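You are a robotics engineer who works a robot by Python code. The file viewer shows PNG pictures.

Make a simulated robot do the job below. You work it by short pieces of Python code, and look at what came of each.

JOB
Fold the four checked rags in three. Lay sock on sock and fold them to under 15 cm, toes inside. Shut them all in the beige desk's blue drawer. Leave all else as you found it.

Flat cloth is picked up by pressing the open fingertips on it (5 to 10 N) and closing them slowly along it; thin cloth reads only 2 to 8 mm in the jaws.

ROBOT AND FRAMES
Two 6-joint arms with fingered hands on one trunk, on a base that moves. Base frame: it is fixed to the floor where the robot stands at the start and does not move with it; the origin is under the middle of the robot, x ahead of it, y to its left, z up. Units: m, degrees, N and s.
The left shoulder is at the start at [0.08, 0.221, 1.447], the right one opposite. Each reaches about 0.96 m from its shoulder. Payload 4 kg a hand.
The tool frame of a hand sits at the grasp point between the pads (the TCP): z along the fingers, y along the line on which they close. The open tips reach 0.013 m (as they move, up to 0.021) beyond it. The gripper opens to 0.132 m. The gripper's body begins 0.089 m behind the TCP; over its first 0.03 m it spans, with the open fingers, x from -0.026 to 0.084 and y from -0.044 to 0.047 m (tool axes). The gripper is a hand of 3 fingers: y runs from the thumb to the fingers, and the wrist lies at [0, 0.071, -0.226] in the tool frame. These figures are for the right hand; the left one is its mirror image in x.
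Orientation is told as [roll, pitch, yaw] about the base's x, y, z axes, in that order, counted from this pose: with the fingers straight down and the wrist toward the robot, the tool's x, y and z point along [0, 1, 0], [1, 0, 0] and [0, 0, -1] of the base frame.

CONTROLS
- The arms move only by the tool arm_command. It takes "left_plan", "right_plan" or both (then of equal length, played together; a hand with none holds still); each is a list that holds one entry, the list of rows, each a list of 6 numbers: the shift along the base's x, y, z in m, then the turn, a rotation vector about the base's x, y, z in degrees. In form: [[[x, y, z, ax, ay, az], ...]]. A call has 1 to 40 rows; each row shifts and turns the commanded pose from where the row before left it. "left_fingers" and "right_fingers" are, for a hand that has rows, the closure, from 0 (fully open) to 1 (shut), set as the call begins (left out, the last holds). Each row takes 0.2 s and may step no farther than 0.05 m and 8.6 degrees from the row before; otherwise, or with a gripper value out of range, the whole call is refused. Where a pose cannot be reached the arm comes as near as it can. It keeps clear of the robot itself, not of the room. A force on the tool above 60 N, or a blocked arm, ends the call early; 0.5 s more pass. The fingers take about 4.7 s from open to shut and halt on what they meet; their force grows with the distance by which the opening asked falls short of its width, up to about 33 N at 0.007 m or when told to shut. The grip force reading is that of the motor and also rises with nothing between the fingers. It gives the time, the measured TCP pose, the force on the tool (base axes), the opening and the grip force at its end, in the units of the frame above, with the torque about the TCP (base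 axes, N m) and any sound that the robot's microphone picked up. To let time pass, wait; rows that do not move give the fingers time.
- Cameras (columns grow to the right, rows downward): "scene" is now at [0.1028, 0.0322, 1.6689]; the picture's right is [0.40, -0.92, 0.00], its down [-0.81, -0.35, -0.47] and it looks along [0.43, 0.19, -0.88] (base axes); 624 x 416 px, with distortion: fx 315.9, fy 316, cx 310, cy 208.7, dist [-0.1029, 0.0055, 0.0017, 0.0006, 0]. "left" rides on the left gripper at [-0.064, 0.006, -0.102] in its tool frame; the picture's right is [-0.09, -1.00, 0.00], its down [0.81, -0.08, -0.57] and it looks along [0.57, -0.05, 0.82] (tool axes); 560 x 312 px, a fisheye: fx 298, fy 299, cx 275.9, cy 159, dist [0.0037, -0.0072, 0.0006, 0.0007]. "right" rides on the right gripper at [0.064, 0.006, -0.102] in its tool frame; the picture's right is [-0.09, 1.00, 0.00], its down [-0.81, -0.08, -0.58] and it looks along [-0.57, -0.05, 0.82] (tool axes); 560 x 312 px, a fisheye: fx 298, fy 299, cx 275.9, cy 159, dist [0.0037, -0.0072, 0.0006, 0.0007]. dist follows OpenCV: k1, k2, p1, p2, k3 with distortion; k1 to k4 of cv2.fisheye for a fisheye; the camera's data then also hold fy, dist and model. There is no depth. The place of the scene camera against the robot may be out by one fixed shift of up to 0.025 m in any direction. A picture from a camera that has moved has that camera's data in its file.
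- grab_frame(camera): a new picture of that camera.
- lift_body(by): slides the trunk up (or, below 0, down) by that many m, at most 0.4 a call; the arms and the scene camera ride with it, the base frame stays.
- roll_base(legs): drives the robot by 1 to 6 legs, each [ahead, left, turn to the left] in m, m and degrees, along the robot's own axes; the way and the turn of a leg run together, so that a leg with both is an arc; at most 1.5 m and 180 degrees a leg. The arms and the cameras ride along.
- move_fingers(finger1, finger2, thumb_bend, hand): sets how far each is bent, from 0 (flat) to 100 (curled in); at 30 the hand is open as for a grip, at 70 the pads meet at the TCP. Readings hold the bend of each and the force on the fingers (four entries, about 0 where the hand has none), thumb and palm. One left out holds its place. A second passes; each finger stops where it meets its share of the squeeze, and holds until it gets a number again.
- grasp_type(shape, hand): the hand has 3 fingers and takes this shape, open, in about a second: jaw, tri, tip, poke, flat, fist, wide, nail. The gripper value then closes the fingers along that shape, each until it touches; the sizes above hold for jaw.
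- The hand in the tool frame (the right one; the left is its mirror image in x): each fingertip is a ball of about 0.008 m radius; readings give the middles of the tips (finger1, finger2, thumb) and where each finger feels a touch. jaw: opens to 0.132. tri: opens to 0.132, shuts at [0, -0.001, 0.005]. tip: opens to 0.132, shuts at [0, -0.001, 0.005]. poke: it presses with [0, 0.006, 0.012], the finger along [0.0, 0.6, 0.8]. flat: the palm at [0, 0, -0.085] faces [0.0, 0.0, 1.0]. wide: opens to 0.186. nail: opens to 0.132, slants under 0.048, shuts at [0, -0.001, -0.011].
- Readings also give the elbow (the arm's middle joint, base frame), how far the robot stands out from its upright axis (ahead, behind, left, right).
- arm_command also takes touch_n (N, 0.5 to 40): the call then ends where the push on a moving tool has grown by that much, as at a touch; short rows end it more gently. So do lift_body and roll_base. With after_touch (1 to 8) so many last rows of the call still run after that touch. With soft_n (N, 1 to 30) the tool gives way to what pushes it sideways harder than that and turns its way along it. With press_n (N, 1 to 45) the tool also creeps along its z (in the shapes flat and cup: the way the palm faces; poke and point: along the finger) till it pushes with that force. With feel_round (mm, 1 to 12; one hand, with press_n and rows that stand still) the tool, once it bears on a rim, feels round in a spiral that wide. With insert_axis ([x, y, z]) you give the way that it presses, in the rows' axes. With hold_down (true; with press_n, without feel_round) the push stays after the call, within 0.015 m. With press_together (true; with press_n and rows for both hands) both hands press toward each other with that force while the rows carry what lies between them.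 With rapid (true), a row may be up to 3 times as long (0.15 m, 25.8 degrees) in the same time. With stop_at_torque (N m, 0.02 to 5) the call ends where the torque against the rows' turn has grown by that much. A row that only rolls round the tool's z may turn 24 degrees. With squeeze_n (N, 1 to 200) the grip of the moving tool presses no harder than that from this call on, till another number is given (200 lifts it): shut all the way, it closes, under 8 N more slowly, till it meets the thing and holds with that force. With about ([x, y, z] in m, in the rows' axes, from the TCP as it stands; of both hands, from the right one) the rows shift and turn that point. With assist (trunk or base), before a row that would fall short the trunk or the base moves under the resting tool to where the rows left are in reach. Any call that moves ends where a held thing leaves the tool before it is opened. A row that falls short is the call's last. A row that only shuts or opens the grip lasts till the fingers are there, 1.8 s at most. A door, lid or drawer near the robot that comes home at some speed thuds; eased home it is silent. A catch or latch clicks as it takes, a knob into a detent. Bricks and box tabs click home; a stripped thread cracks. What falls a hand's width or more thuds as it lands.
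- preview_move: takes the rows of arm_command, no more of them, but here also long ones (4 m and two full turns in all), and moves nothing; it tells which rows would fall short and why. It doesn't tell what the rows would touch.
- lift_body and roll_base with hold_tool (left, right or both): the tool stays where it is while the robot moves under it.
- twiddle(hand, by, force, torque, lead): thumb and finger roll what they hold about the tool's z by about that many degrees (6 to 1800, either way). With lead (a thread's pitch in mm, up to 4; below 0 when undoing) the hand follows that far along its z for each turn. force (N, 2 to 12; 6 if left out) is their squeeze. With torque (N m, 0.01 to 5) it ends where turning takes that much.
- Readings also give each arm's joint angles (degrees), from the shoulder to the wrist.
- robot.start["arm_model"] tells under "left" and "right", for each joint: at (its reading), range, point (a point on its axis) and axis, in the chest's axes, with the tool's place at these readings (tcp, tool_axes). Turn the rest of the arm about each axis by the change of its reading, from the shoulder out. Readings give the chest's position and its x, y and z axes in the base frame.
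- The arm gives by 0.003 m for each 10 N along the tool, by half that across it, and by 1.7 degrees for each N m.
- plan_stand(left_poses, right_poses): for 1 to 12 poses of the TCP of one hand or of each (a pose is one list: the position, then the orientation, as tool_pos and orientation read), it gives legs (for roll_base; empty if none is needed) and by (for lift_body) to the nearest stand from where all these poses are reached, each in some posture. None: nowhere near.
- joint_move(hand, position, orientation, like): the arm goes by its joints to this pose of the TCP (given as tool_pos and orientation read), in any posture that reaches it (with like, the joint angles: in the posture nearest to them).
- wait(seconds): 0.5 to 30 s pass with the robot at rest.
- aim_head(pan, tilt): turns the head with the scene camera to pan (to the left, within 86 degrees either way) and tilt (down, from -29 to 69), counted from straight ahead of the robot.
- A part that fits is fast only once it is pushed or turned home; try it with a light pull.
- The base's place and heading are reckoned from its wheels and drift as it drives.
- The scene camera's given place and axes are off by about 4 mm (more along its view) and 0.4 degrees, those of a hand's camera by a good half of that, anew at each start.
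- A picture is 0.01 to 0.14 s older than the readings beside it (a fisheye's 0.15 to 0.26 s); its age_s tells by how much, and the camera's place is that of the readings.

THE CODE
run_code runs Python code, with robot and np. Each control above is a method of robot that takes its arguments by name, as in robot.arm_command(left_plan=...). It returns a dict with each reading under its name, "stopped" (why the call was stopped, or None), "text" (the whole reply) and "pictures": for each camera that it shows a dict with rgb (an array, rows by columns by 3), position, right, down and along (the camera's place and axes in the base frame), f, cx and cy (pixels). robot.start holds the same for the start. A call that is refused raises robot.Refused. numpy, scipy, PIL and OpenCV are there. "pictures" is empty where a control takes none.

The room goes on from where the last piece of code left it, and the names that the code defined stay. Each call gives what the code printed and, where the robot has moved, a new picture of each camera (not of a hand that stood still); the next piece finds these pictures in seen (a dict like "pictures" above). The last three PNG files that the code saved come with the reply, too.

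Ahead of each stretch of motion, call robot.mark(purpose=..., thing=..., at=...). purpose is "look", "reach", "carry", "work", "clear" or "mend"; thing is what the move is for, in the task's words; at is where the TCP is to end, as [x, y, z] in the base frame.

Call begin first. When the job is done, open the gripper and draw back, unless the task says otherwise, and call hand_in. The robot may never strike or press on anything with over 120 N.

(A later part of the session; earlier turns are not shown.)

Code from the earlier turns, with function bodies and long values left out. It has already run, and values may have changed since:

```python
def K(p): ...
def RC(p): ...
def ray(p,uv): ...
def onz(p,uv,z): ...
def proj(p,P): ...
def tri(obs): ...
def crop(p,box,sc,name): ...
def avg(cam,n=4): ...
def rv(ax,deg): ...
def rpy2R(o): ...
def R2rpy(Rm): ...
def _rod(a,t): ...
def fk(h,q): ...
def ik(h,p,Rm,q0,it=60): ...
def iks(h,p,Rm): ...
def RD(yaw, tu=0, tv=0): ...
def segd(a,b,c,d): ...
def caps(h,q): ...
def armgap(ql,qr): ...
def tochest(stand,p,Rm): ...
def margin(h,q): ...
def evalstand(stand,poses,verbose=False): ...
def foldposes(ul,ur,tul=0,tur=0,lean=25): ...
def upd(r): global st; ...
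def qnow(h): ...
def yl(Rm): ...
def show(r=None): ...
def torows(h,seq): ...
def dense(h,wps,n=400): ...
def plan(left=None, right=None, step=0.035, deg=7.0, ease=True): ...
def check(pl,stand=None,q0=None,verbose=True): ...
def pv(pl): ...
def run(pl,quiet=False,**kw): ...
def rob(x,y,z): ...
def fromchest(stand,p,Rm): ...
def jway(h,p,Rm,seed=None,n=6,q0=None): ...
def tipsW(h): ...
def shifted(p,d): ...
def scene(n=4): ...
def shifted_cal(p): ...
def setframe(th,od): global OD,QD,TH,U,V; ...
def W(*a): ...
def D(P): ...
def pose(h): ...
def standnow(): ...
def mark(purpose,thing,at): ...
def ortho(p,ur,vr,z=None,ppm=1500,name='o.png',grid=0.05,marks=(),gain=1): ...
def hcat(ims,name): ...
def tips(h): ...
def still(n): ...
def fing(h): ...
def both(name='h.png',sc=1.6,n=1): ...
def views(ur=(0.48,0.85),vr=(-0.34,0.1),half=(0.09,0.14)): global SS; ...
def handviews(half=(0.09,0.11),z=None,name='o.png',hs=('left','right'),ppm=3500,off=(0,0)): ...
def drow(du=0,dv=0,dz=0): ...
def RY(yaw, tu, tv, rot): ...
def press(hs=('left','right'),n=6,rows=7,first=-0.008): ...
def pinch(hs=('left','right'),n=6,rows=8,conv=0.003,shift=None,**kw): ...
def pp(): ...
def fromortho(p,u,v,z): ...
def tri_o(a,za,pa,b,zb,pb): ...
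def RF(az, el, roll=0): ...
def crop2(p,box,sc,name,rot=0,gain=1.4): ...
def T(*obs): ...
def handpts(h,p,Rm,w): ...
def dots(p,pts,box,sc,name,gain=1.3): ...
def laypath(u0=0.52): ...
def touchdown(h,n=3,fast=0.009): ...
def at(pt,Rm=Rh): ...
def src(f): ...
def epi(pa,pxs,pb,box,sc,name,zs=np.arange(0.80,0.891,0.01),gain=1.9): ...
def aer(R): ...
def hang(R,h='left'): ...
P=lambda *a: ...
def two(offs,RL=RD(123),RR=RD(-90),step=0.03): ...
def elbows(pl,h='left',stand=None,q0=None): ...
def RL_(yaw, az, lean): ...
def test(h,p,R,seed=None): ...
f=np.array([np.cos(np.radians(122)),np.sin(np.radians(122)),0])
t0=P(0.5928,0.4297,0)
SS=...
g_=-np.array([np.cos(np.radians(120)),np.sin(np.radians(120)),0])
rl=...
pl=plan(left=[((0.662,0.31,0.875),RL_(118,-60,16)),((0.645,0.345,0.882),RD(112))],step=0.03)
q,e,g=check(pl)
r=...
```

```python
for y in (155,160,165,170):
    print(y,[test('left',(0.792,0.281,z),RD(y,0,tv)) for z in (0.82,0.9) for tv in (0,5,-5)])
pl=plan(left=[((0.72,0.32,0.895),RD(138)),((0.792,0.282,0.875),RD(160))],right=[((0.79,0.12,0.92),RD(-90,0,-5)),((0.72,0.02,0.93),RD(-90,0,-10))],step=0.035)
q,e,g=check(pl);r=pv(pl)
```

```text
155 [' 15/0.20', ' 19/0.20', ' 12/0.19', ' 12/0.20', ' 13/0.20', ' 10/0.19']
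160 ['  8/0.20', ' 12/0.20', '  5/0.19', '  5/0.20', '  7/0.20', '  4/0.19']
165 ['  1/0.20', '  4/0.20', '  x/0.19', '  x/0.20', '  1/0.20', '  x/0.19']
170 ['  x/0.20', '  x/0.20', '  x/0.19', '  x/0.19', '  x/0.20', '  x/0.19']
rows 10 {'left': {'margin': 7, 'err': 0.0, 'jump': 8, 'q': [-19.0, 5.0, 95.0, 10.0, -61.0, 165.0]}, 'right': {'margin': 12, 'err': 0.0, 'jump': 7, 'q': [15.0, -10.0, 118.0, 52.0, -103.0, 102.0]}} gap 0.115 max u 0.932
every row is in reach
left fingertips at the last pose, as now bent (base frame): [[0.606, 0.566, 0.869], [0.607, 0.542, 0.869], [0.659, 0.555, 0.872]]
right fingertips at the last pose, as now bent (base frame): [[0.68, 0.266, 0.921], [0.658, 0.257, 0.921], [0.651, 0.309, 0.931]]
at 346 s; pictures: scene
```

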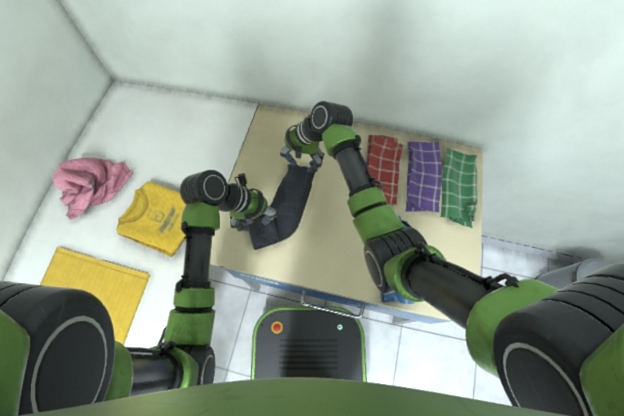

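```python
Lp=[((0.66,0.42,0.91),RD(112)),((0.66,0.47,0.93),RD(112,0,8))]
pl=plan(left=Lp,right=[((0.82,0.272,0.878),RD(-47)),((0.792,0.282,0.865),RD(-4))],step=0.035)
q,e,g=check(pl);r=pv(pl)
full=plan(left=Lp+[Lp[-1]]*4,right=[((0.82,0.272,0.878),RD(-47)),((0.792,0.282,0.865),RD(-4)),((0.792,0.282,0.815),RD(-4)),((0.74,0.29,0.895),RD(-18)),((0.67,0.315,0.905),RL_(-42,120,8)),((0.632,0.362,0.845),RL_(-60,120,20))],step=0.045,deg=8)
q,e,g=check(full);r=pv(full)
```

```text
rows 14 {'left': {'margin': 2, 'err': 0.0002, 'jump': 2, 'q': [21.0, 1.0, 107.0, 51.0, -113.0, 98.0]}, 'right': {'margin': 0, 'err': 0.0, 'jump': 6, 'q': [-26.0, 33.0, 53.0, 28.0, -115.0, 47.0]}} gap 0.119 max u 0.934
every row is in reach
left fingertips at the last pose, as now bent (base frame): [[0.432, 0.707, 0.921], [0.414, 0.691, 0.922], [0.459, 0.661, 0.93]]
right fingertips at the last pose, as now bent (base frame): [[0.652, 0.573, 0.86], [0.66, 0.55, 0.86], [0.606, 0.546, 0.861]]
rows 22 {'left': {'margin': 2, 'err': 0.0001, 'jump': 3, 'q': [21.0, 1.0, 107.0, 51.0, -113.0, 98.0]}, 'right': {'margin': 0, 'err': 0.0001, 'jump': 18, 'q': [-52.0, 18.0, 74.0, 17.0, -81.0, 123.0]}} gap -0.002 max u 0.934
every row is in reach
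left fingertips at the last pose, as now bent (base frame): [[0.432, 0.707, 0.921], [0.415, 0.691, 0.922], [0.46, 0.661, 0.93]]
right fingertips at the last pose, as now bent (base frame): [[0.481, 0.564, 0.849], [0.466, 0.545, 0.849], [0.435, 0.585, 0.832]]
at 346 s; pictures: scene
```

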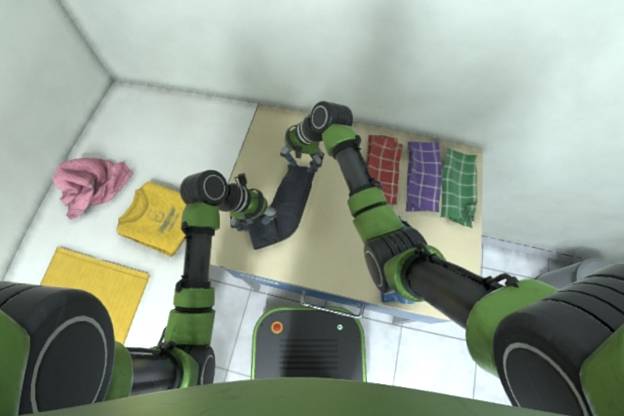

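```python
Lp=[((0.65,0.44,0.91),RD(118,0,6)),((0.64,0.56,0.94),RD(128,0,15))]
Rp=[((0.82,0.272,0.874),RD(-50)),((0.792,0.282,0.845),RD(-7))]
full=plan(left=Lp+[Lp[-1]]*4,right=Rp+[((0.792,0.282,0.815),RD(-7)),((0.74,0.29,0.895),RD(-24)),((0.67,0.315,0.905),RL_(-45,120,8)),((0.632,0.362,0.845),RL_(-62,120,20))],step=0.045,deg=8)
q,e,g=check(full);r=pv(full)
if e<1e-3 and g>0.02 and 'every row' in r['text']:
    mark('reach','socks (legs)',(0.792,0.282,0.817))
    r=run(plan(left=Lp,right=Rp,step=0.035,deg=8))
    SS=scene();ortho(SS,(0.55,0.92),(0.18,0.45),z=0.806,ppm=2600,name='s.png',gain=1.9,grid=0.02)
    Rw=avg('right',4);ortho(Rw,(0.6,0.92),(0.2,0.42),z=0.805,ppm=3200,name='b.png',gain=2.3,grid=0.02,marks=tips('right'))
```

```text
rows 20 {'left': {'margin': 0, 'err': 0.0002, 'jump': 5, 'q': [36.0, 7.0, 100.0, 56.0, -115.0, 104.0]}, 'right': {'margin': 3, 'err': 0.0001, 'jump': 18, 'q': [-52.0, 18.0, 75.0, 16.0, -80.0, 125.0]}} gap 0.089 max u 0.934
every row is in reach
left fingertips at the last pose, as now bent (base frame): [[0.374, 0.779, 0.928], [0.362, 0.759, 0.931], [0.413, 0.744, 0.942]]
right fingertips at the last pose, as now bent (base frame): [[0.481, 0.563, 0.849], [0.465, 0.545, 0.849], [0.436, 0.586, 0.832]]
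l [0.6401 0.5602 0.9404] [128.1  -0.2  15.1] F [-0.5 -0.1 -0.1] w 0.0338 g 0.0 q [  36.    7.  100.   56. -115.  105.]
r [0.7926 0.2817 0.8451] [-7.2 -0.  -0.1] F [ 0.1 -0.4  0.4] w 0.0365 g 0.1 q [ -25.   33.   50.   29. -111.   48.]
at 349 s; pictures: scene, right, left, s.png, b.png
```

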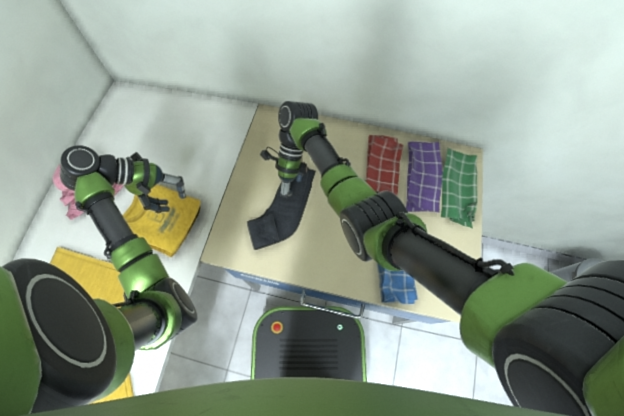

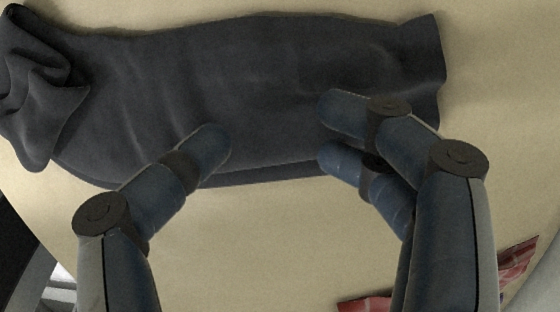

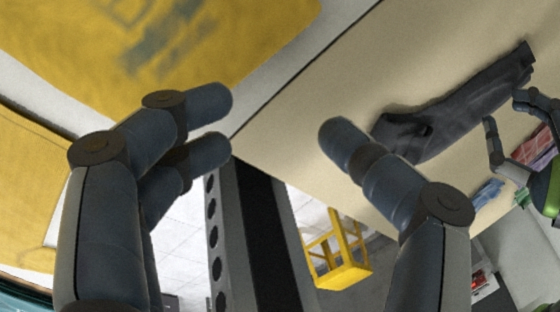

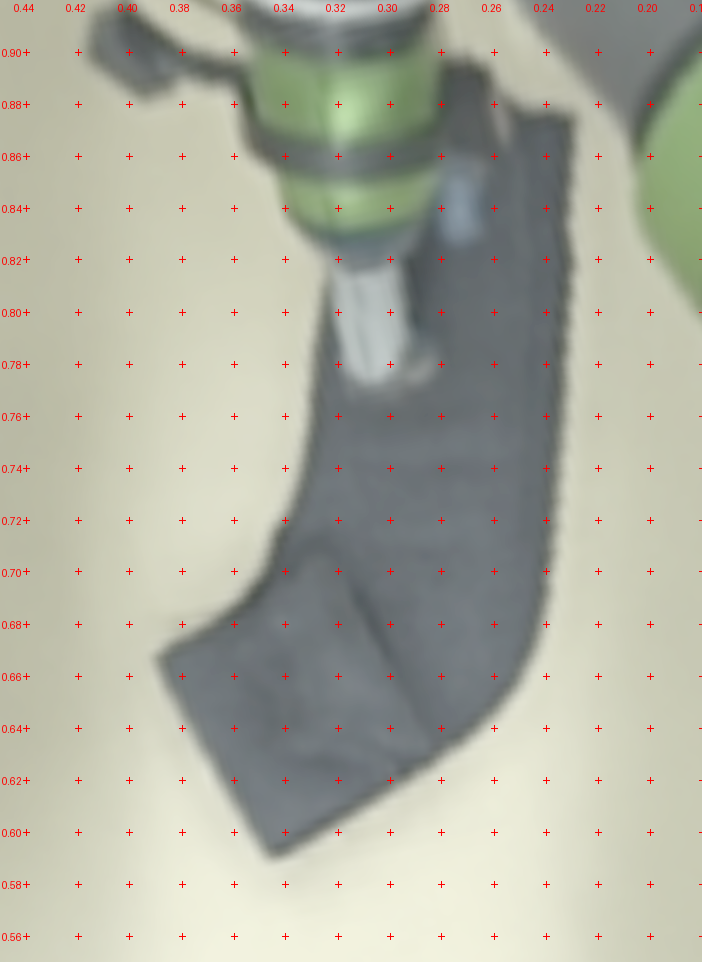

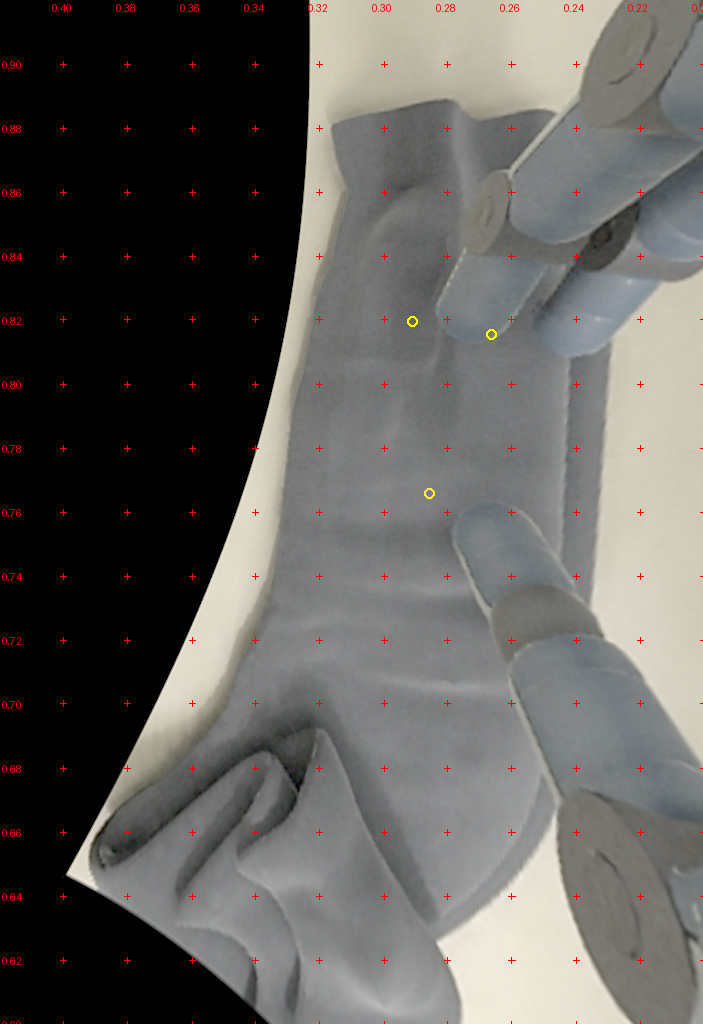

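```python
pl=plan(right=[((0.791,0.280,0.833),RD(-6))],step=0.03)
r=run(pl,quiet=True)
r=press(hs=('right',),n=7,first=-0.011,rows=5)
mark('work','socks (fold the legs over the toes)',(0.632,0.362,0.845))
r=pinch(hs=('right',),n=7,squeeze_n=12,shift=(-0.010,0.001,0))
Rw=avg('right',3);crop2(Rw,(0,0,460,260),3,'b.png',gain=2.2)
Lw=avg('left',3);crop2(Lw,(350,20,560,200),6,'a.png',gain=2.2)
SS=scene();ortho(SS,(0.55,0.92),(0.18,0.45),z=0.806,ppm=2600,name='s.png',gain=1.9,grid=0.02)
```

```text
l [0.6407 0.5602 0.9406] [128.1  -0.2  15.1] F [-0.7 -0.2 -0.3] w 0.0338 g 0.0 q [  36.    7.  100.   56. -115.  105.]
r [0.7907 0.2807 0.8175] [-6.  -0.  -0.1] F [-0.5 -1.3  7.8] w 0.0334 g 0.1 q [ -25.   35.   42.   28. -106.   44.]
l [0.6409 0.5604 0.9406] [128.1  -0.2  15.1] F [-0.9 -0.3 -0.3] w 0.0338 g 0.0 q [  36.    7.  100.   56. -115.  105.]
r [0.7812 0.2817 0.8175] [-6.  -0.1  0. ] F [ 1.5 -0.6  4.8] w 0.0023 g 12.4 q [ -26.   33.   45.   28. -107.   46.]
at 354 s; pictures: scene, right, b.png, a.png, s.png
```

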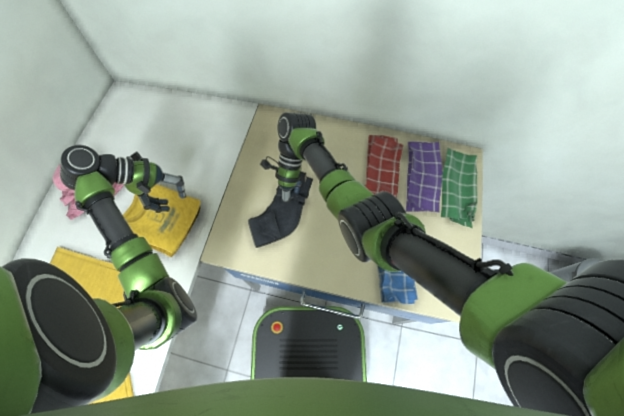

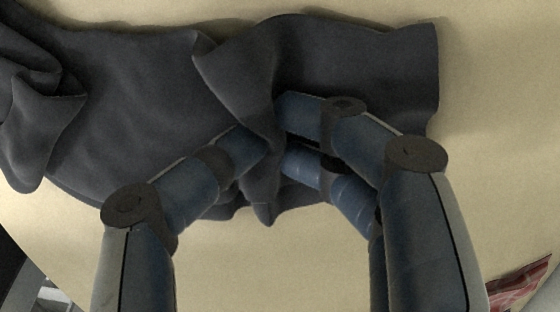

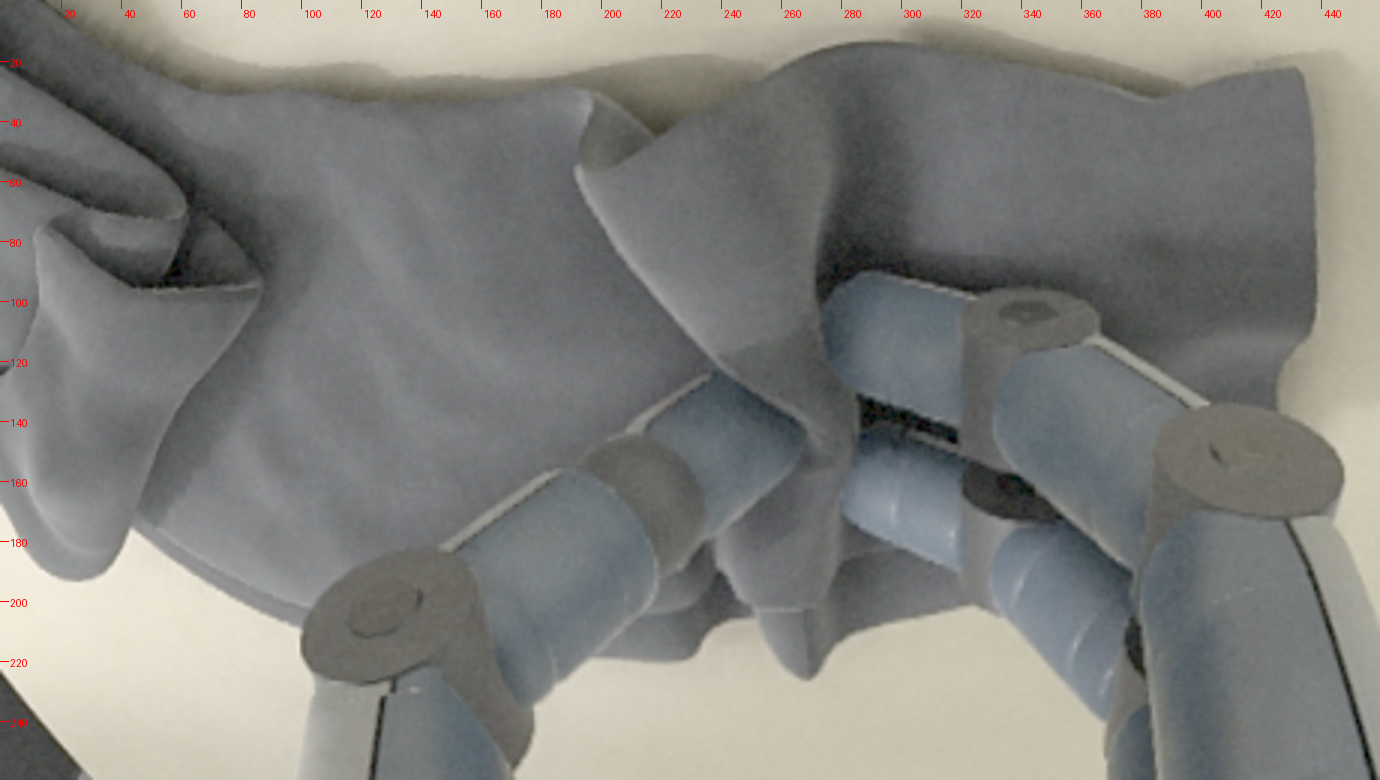

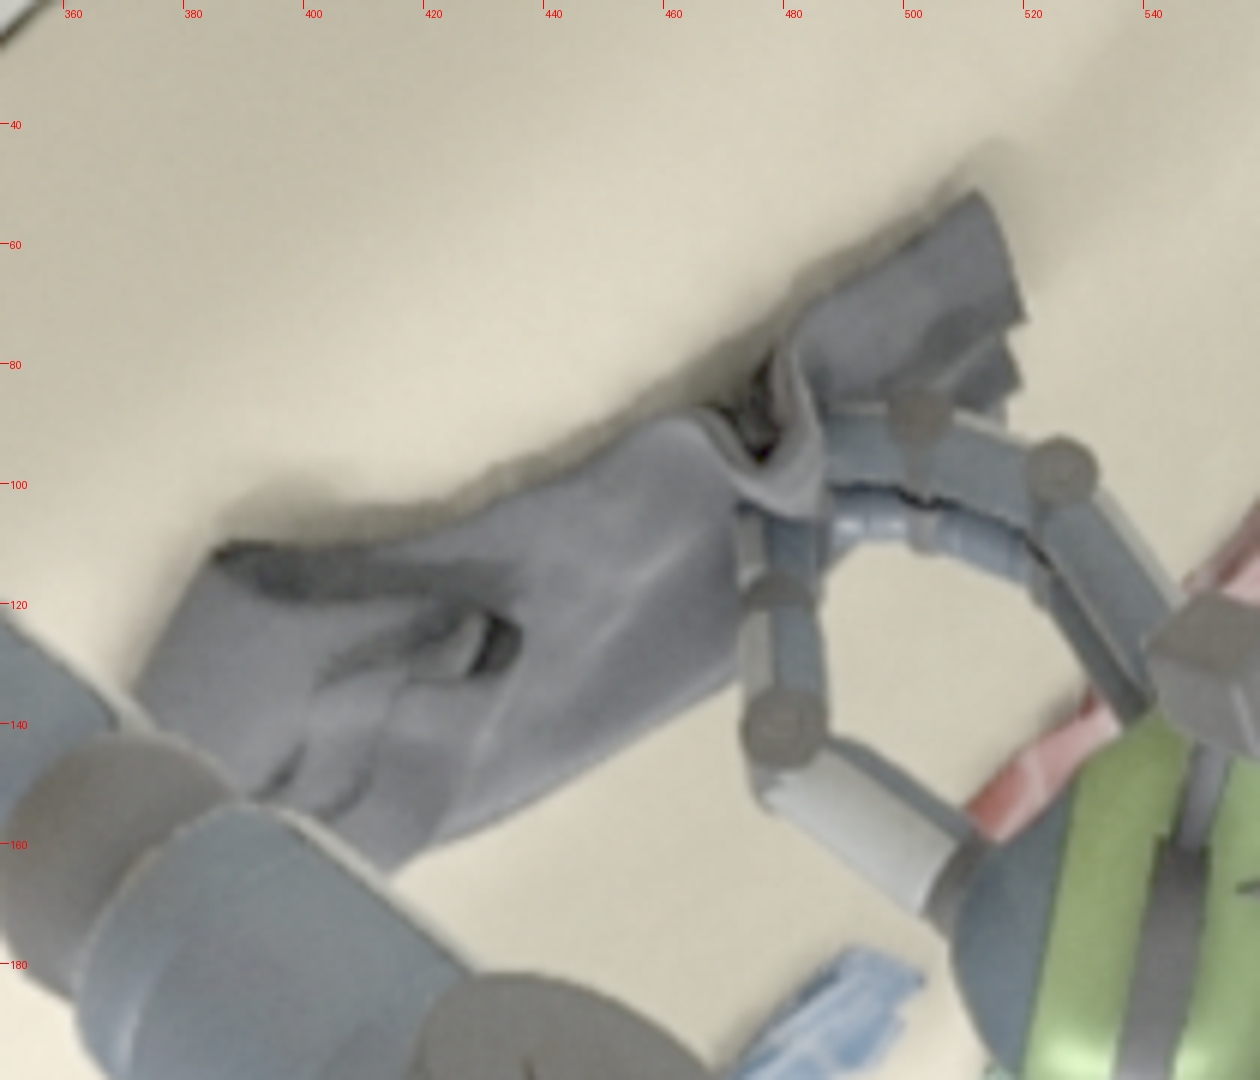

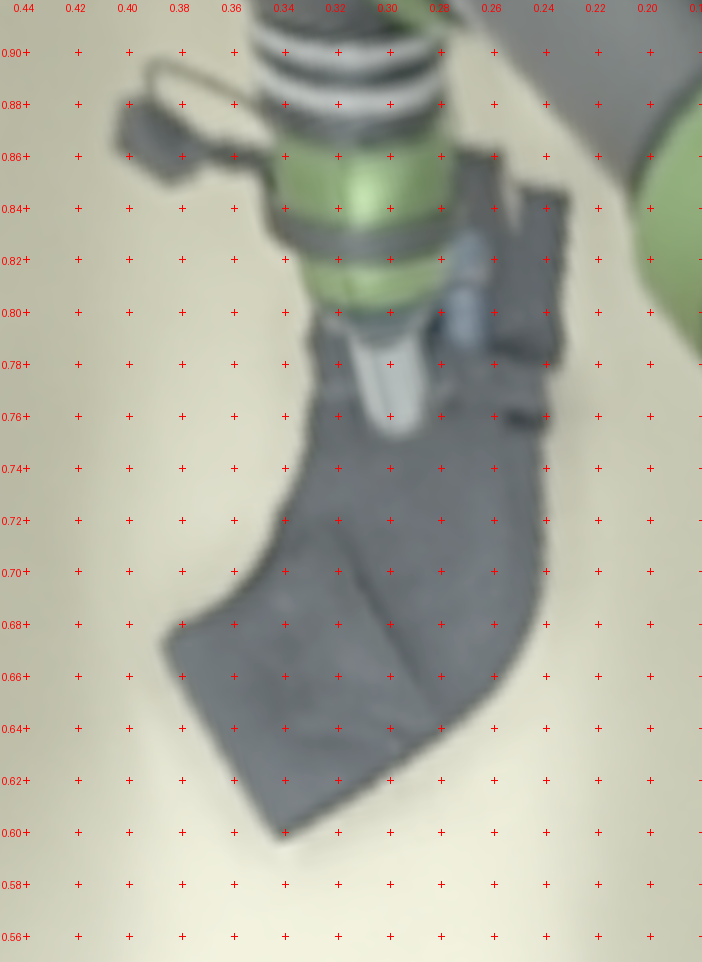

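```python
Rp=[((0.772,0.288,0.855),RD(-16)),((0.745,0.303,0.884),RL_(-27,70,3)),((0.708,0.323,0.894),RL_(-39,80,8)),((0.672,0.342,0.883),RL_(-50,105,13)),((0.645,0.354,0.843),RL_(-60,120,20))]
pl=plan(right=Rp,step=0.022);q,e,g=check(pl);r=pv(pl)
if e<1e-3 and 'every row' in r['text']:
    r=run(plan(right=Rp[:4],step=0.022))
    Rw=avg('right',3);crop2(Rw,(60,0,460,280),3,'b.png',gain=2.2)
    Lw=avg('left',3);crop2(Lw,(330,40,540,260),5,'a.png',gain=2.2)
    SS=scene();ortho(SS,(0.55,0.85),(0.18,0.45),z=0.806,ppm=2600,name='s.png',gain=1.9,grid=0.02)
```

```text
rows 11 {'right': {'margin': 5, 'err': 0.0, 'jump': 9, 'q': [-50.0, 18.0, 75.0, 17.0, -82.0, 122.0]}} gap 0.096 max u 0.907
every row is in reach
right fingertips at the last pose, as now bent (base frame): [[0.483, 0.57, 0.839], [0.468, 0.551, 0.839], [0.462, 0.571, 0.835]]
l [0.641  0.5603 0.9405] [128.1  -0.2  15.1] F [-0.7 -0.2 -0.5] w 0.0338 g 0.1 q [  36.    7.  100.   56. -115.  105.]
r [0.6711 0.3412 0.882 ] [-50.3  -3.3  12.4] F [-0.8 -1.4 -0.1] w 0.0013 g 11.7 q [-42.  20.  79.  29. -94. 110.]
at 356 s; pictures: scene, right, b.png, a.png, s.png
```

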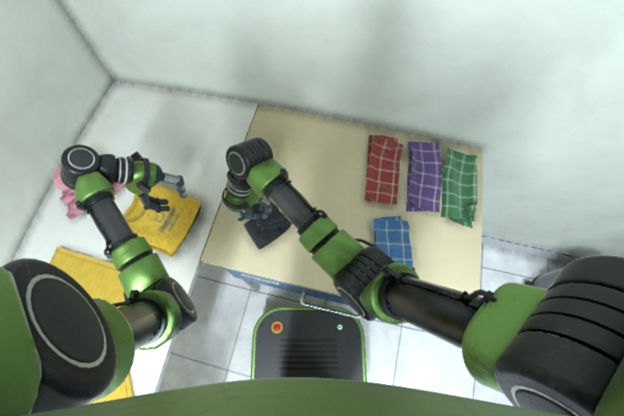

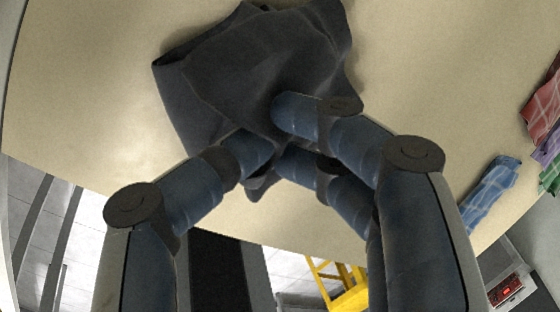

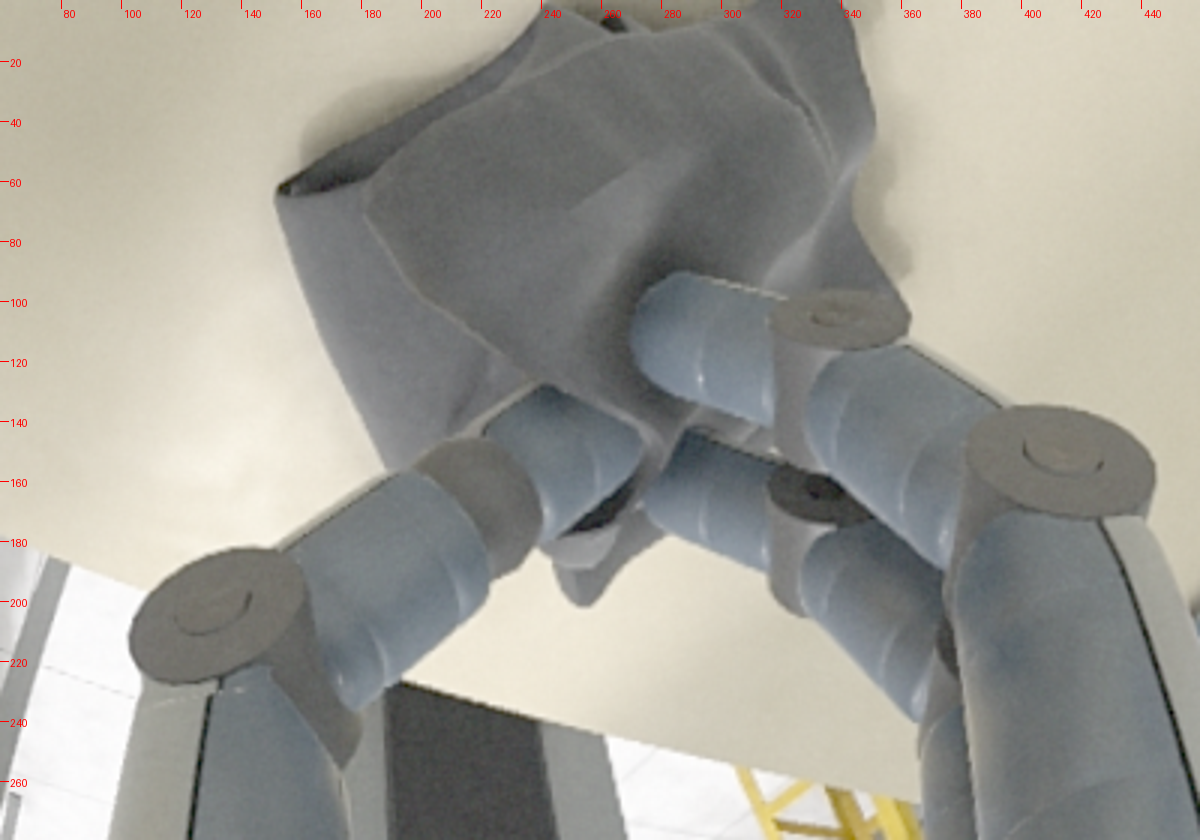

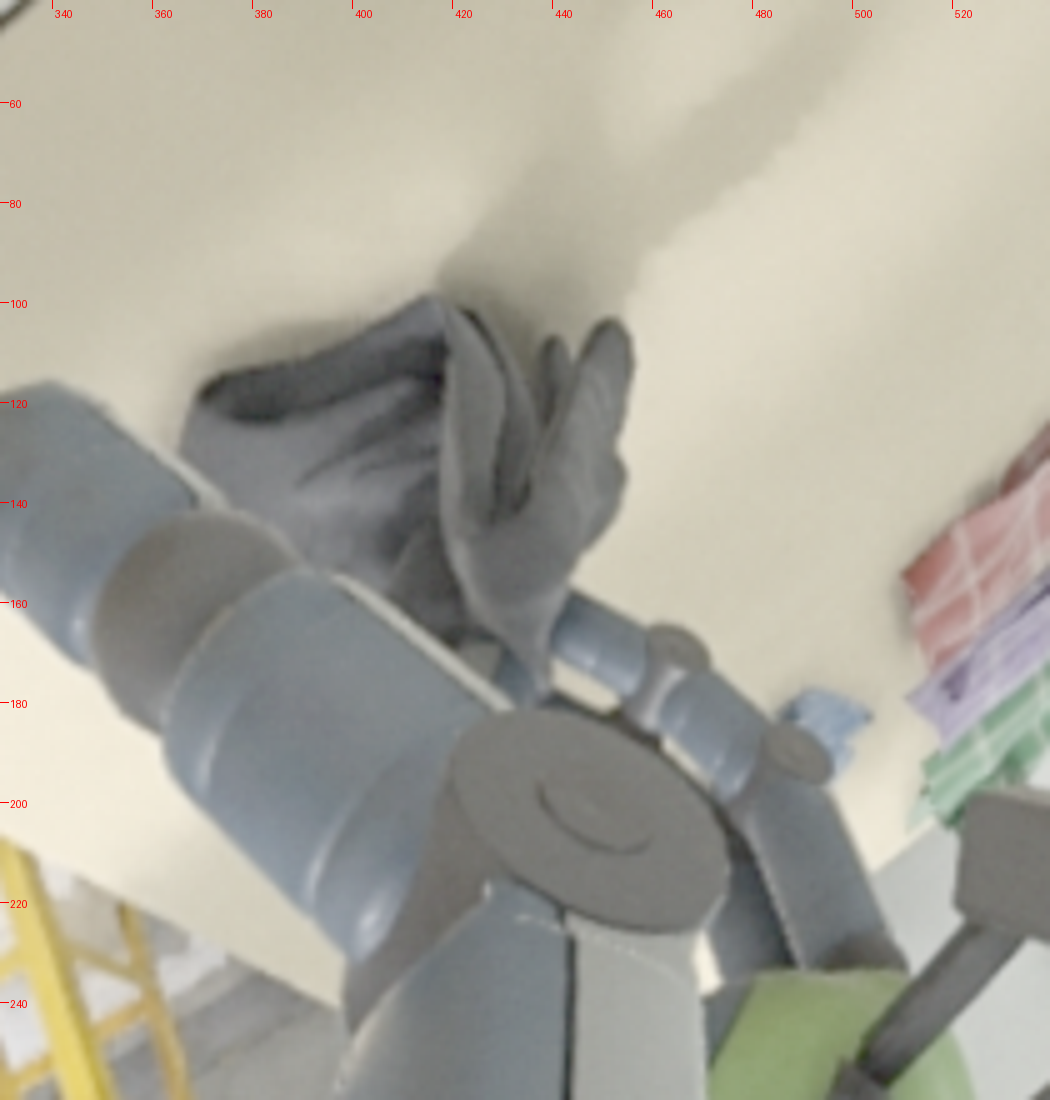

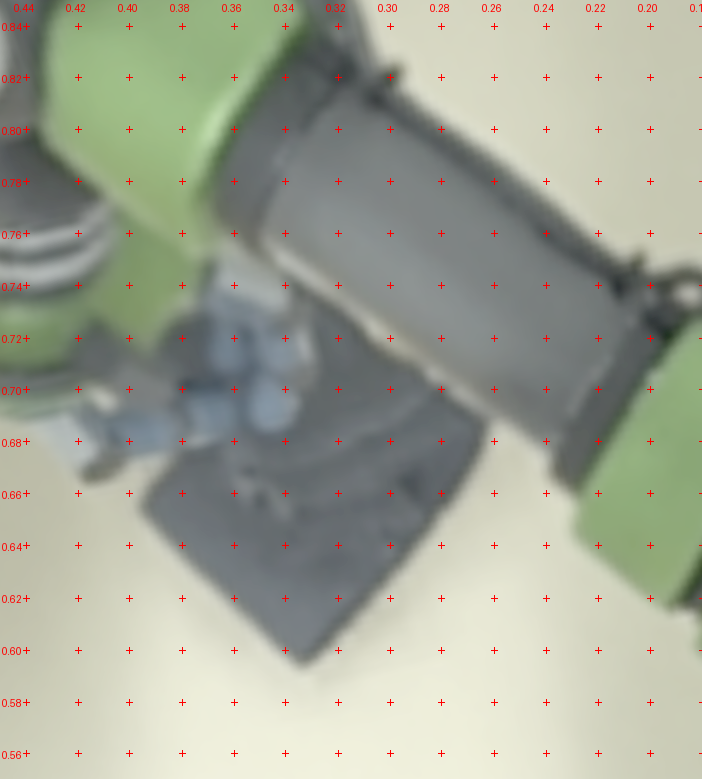

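```python
pl=plan(right=[((0.652,0.35,0.868),RL_(-52,120,17)),((0.636,0.356,0.842),RL_(-53,130,20))],step=0.016);q,e,g=check(pl);r=pv(pl)
if e<1e-3 and 'every row' in r['text']:
    r=run(pl)
    Rw=avg('right',3);crop2(Rw,(120,0,480,280),3,'b.png',gain=2.2)
    Lw=avg('left',3);crop2(Lw,(330,60,500,230),6,'a.png',gain=2.2)
    SS=scene();ortho(SS,(0.55,0.85),(0.18,0.45),z=0.815,ppm=2600,name='s.png',gain=1.9,grid=0.02)
```

```text
rows 5 {'right': {'margin': 22, 'err': 0.0002, 'jump': 4, 'q': [-51.0, 17.0, 76.0, 18.0, -83.0, 116.0]}} gap 0.095 max u 0.754
every row is in reach
right fingertips at the last pose, as now bent (base frame): [[0.473, 0.571, 0.839], [0.459, 0.552, 0.839], [0.454, 0.569, 0.836]]
l [0.641  0.5603 0.9405] [128.1  -0.2  15.1] F [-0.6 -0.4 -0.2] w 0.0338 g 0.0 q [  36.    7.  100.   56. -115.  105.]
r [0.6361 0.3554 0.8413] [-54.6 -12.7  15.8] F [-0.5 -1.4  1.2] w 0.0013 g 11.8 q [-51.  17.  76.  17. -83. 116.]
at 365 s; pictures: scene, right, b.png, a.png, s.png
```

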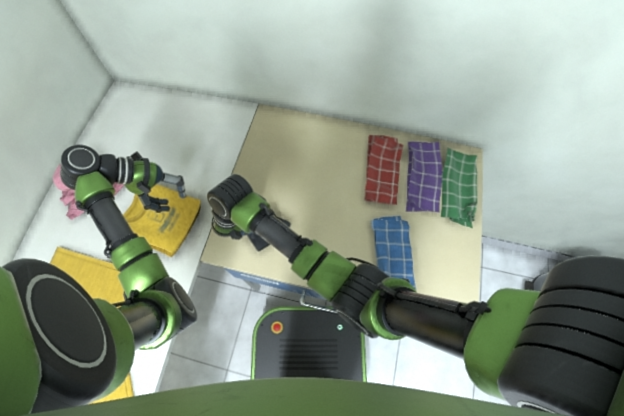

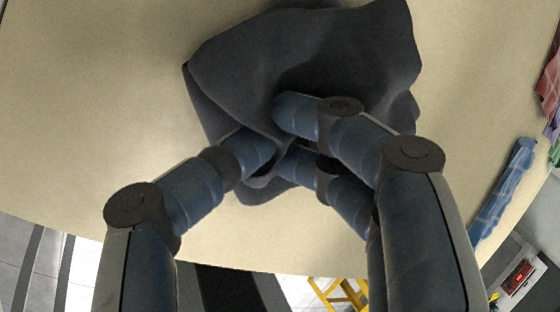

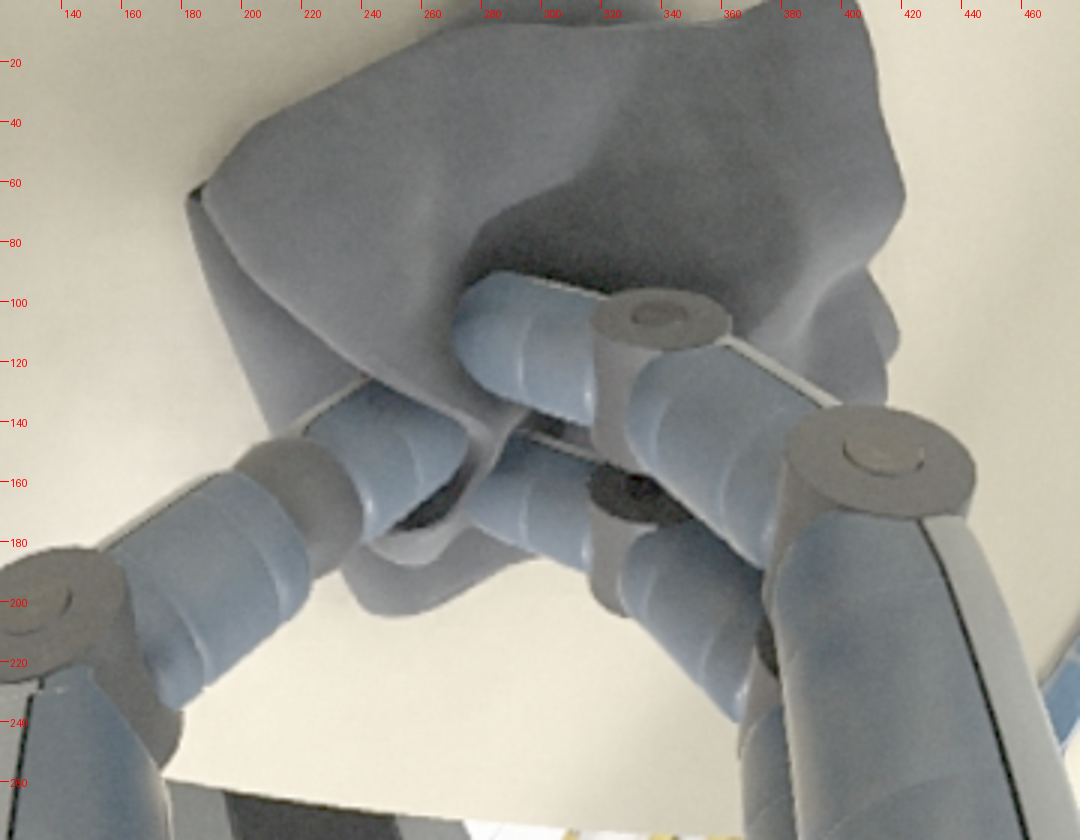

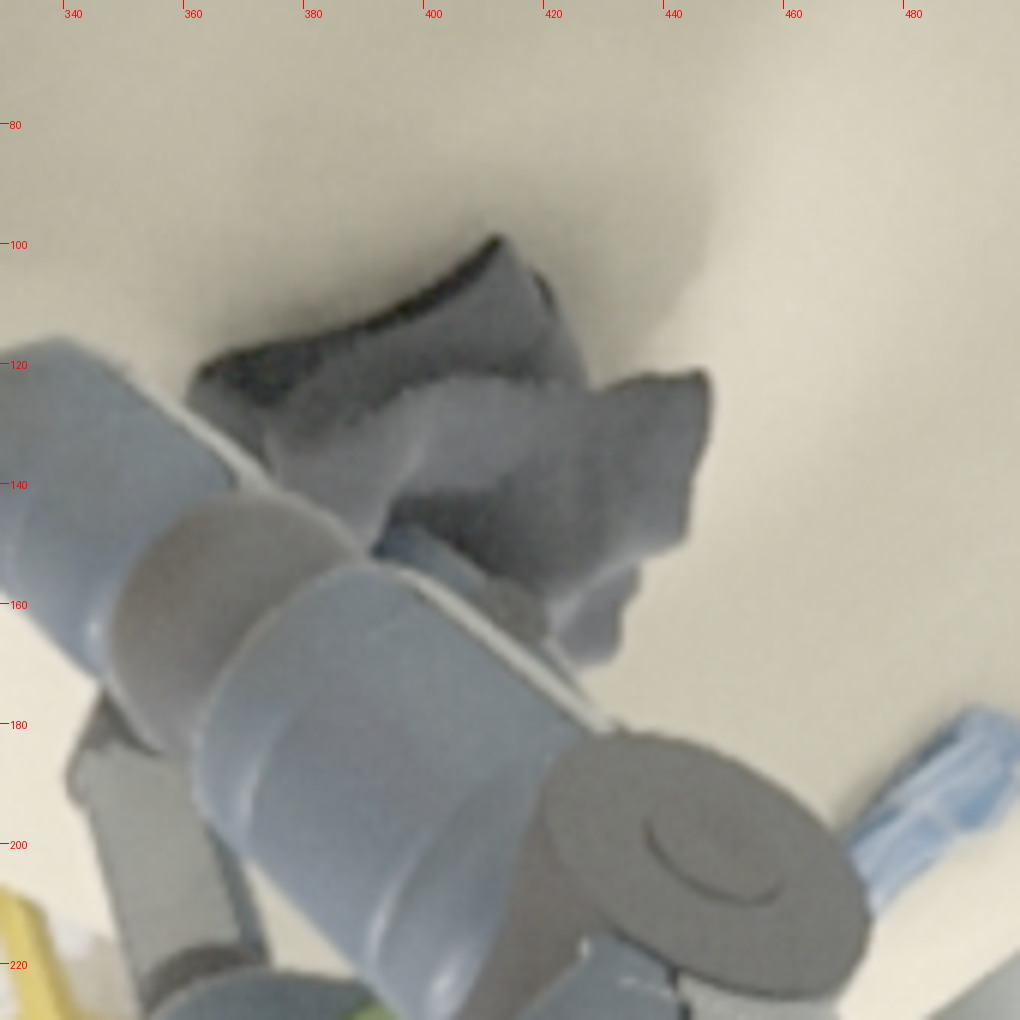

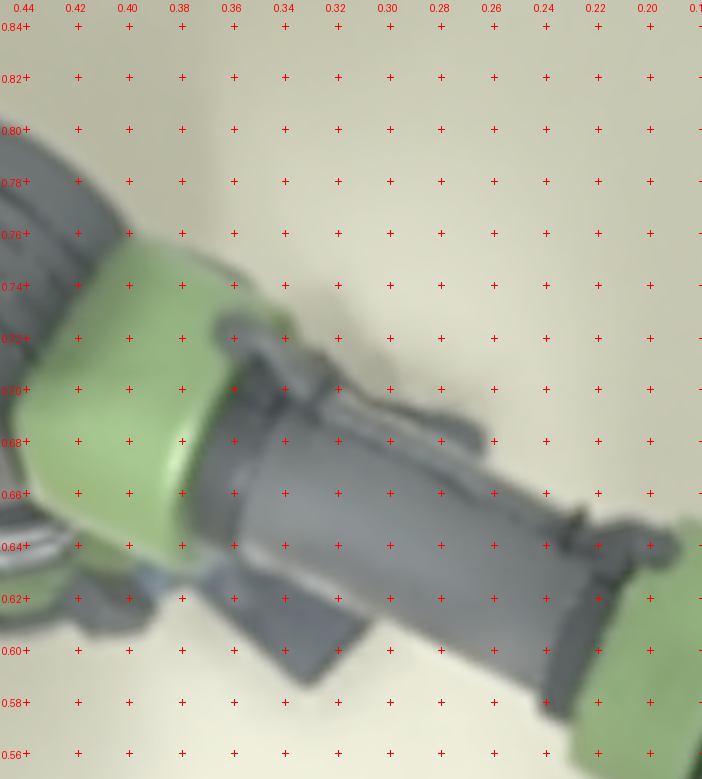

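```python
g_=np.array([np.cos(np.radians(128)),np.sin(np.radians(128)),0])
mark('clear','socks',(0.66,0.15,0.94))
rl=[drow(*(g_*0.002)),drow(*(g_*0.003+P(0,0,0.001))),drow(*(g_*0.004+P(0,0,0.003))),drow(*(g_*0.004+P(0,0,0.006))),drow(*(g_*0.004+P(0,0,0.012)))]
r=upd(robot.arm_command(right_plan=[rl],right_fingers=0.72));show(r)
pl=plan(right=[((0.628,0.366,0.895),RL_(-56,130,15)),((0.65,0.27,0.93),RD(-75,0,3)),((0.66,0.13,0.93),RD(-95,0,-12))],
        left=[((0.65,0.55,0.94),RD(126,0,14)),((0.68,0.50,0.94),RD(118,0,11)),((0.70,0.44,0.94),RD(110,0,8))],step=0.04)
q,e,g=check(pl);r=pv(pl)
if e<1e-3 and 'every row' in r['text']:
    r=run(pl)
    Rw=avg('right',4);Lw=avg('left',4);SS=scene(6)
    crop2(Lw,(230,0,520,220),4,'a.png',gain=2.2)
    crop2(Rw,(0,0,260,200),4,'b.png',gain=2.2)
    ortho(SS,(0.54,0.78),(0.2,0.45),z=0.815,ppm=3600,name='s.png',gain=2.0,grid=0.02)
```

```text
l [0.641  0.5603 0.9405] [128.1  -0.2  15.1] F [-0.8 -0.4 -0.4] w 0.0338 g 0.0 q [  36.    7.  100.   56. -115.  105.]
r [0.6257 0.3692 0.8633] [-54.7 -12.8  15.8] F [-1.1 -2.  -0.3] w 0.0378 g 0.0 q [-53.  18.  78.  17. -86. 118.]
rows 9 {'left': {'margin': 1, 'err': 0.0001, 'jump': 3, 'q': [14.0, 5.0, 105.0, 51.0, -110.0, 102.0]}, 'right': {'margin': 23, 'err': 0.0001, 'jump': 9, 'q': [-8.0, -18.0, 124.0, 46.0, -82.0, 119.0]}} gap 0.083 max u 0.780
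every row is in reach
left fingertips at the last pose, as now bent (base frame): [[0.48, 0.693, 0.93], [0.462, 0.678, 0.931], [0.506, 0.647, 0.94]]
right fingertips at the last pose, as now bent (base frame): [[0.583, 0.344, 0.919], [0.56, 0.337, 0.92], [0.556, 0.391, 0.932]]
l [0.6995 0.4397 0.9405] [110.1   0.2   7.9] F [-0.9  0.2  0.1] w 0.0338 g 0.0 q [  14.    5.  105.   51. -110.  103.]
r [0.66   0.1294 0.93  ] [-95.1   0.  -11.9] F [1.  0.6 0.6] w 0.0378 g 0.0 q [ -8. -18. 124.  46. -82. 119.]
at 371 s; pictures: scene, right, left, a.png, b.png, s.png
```

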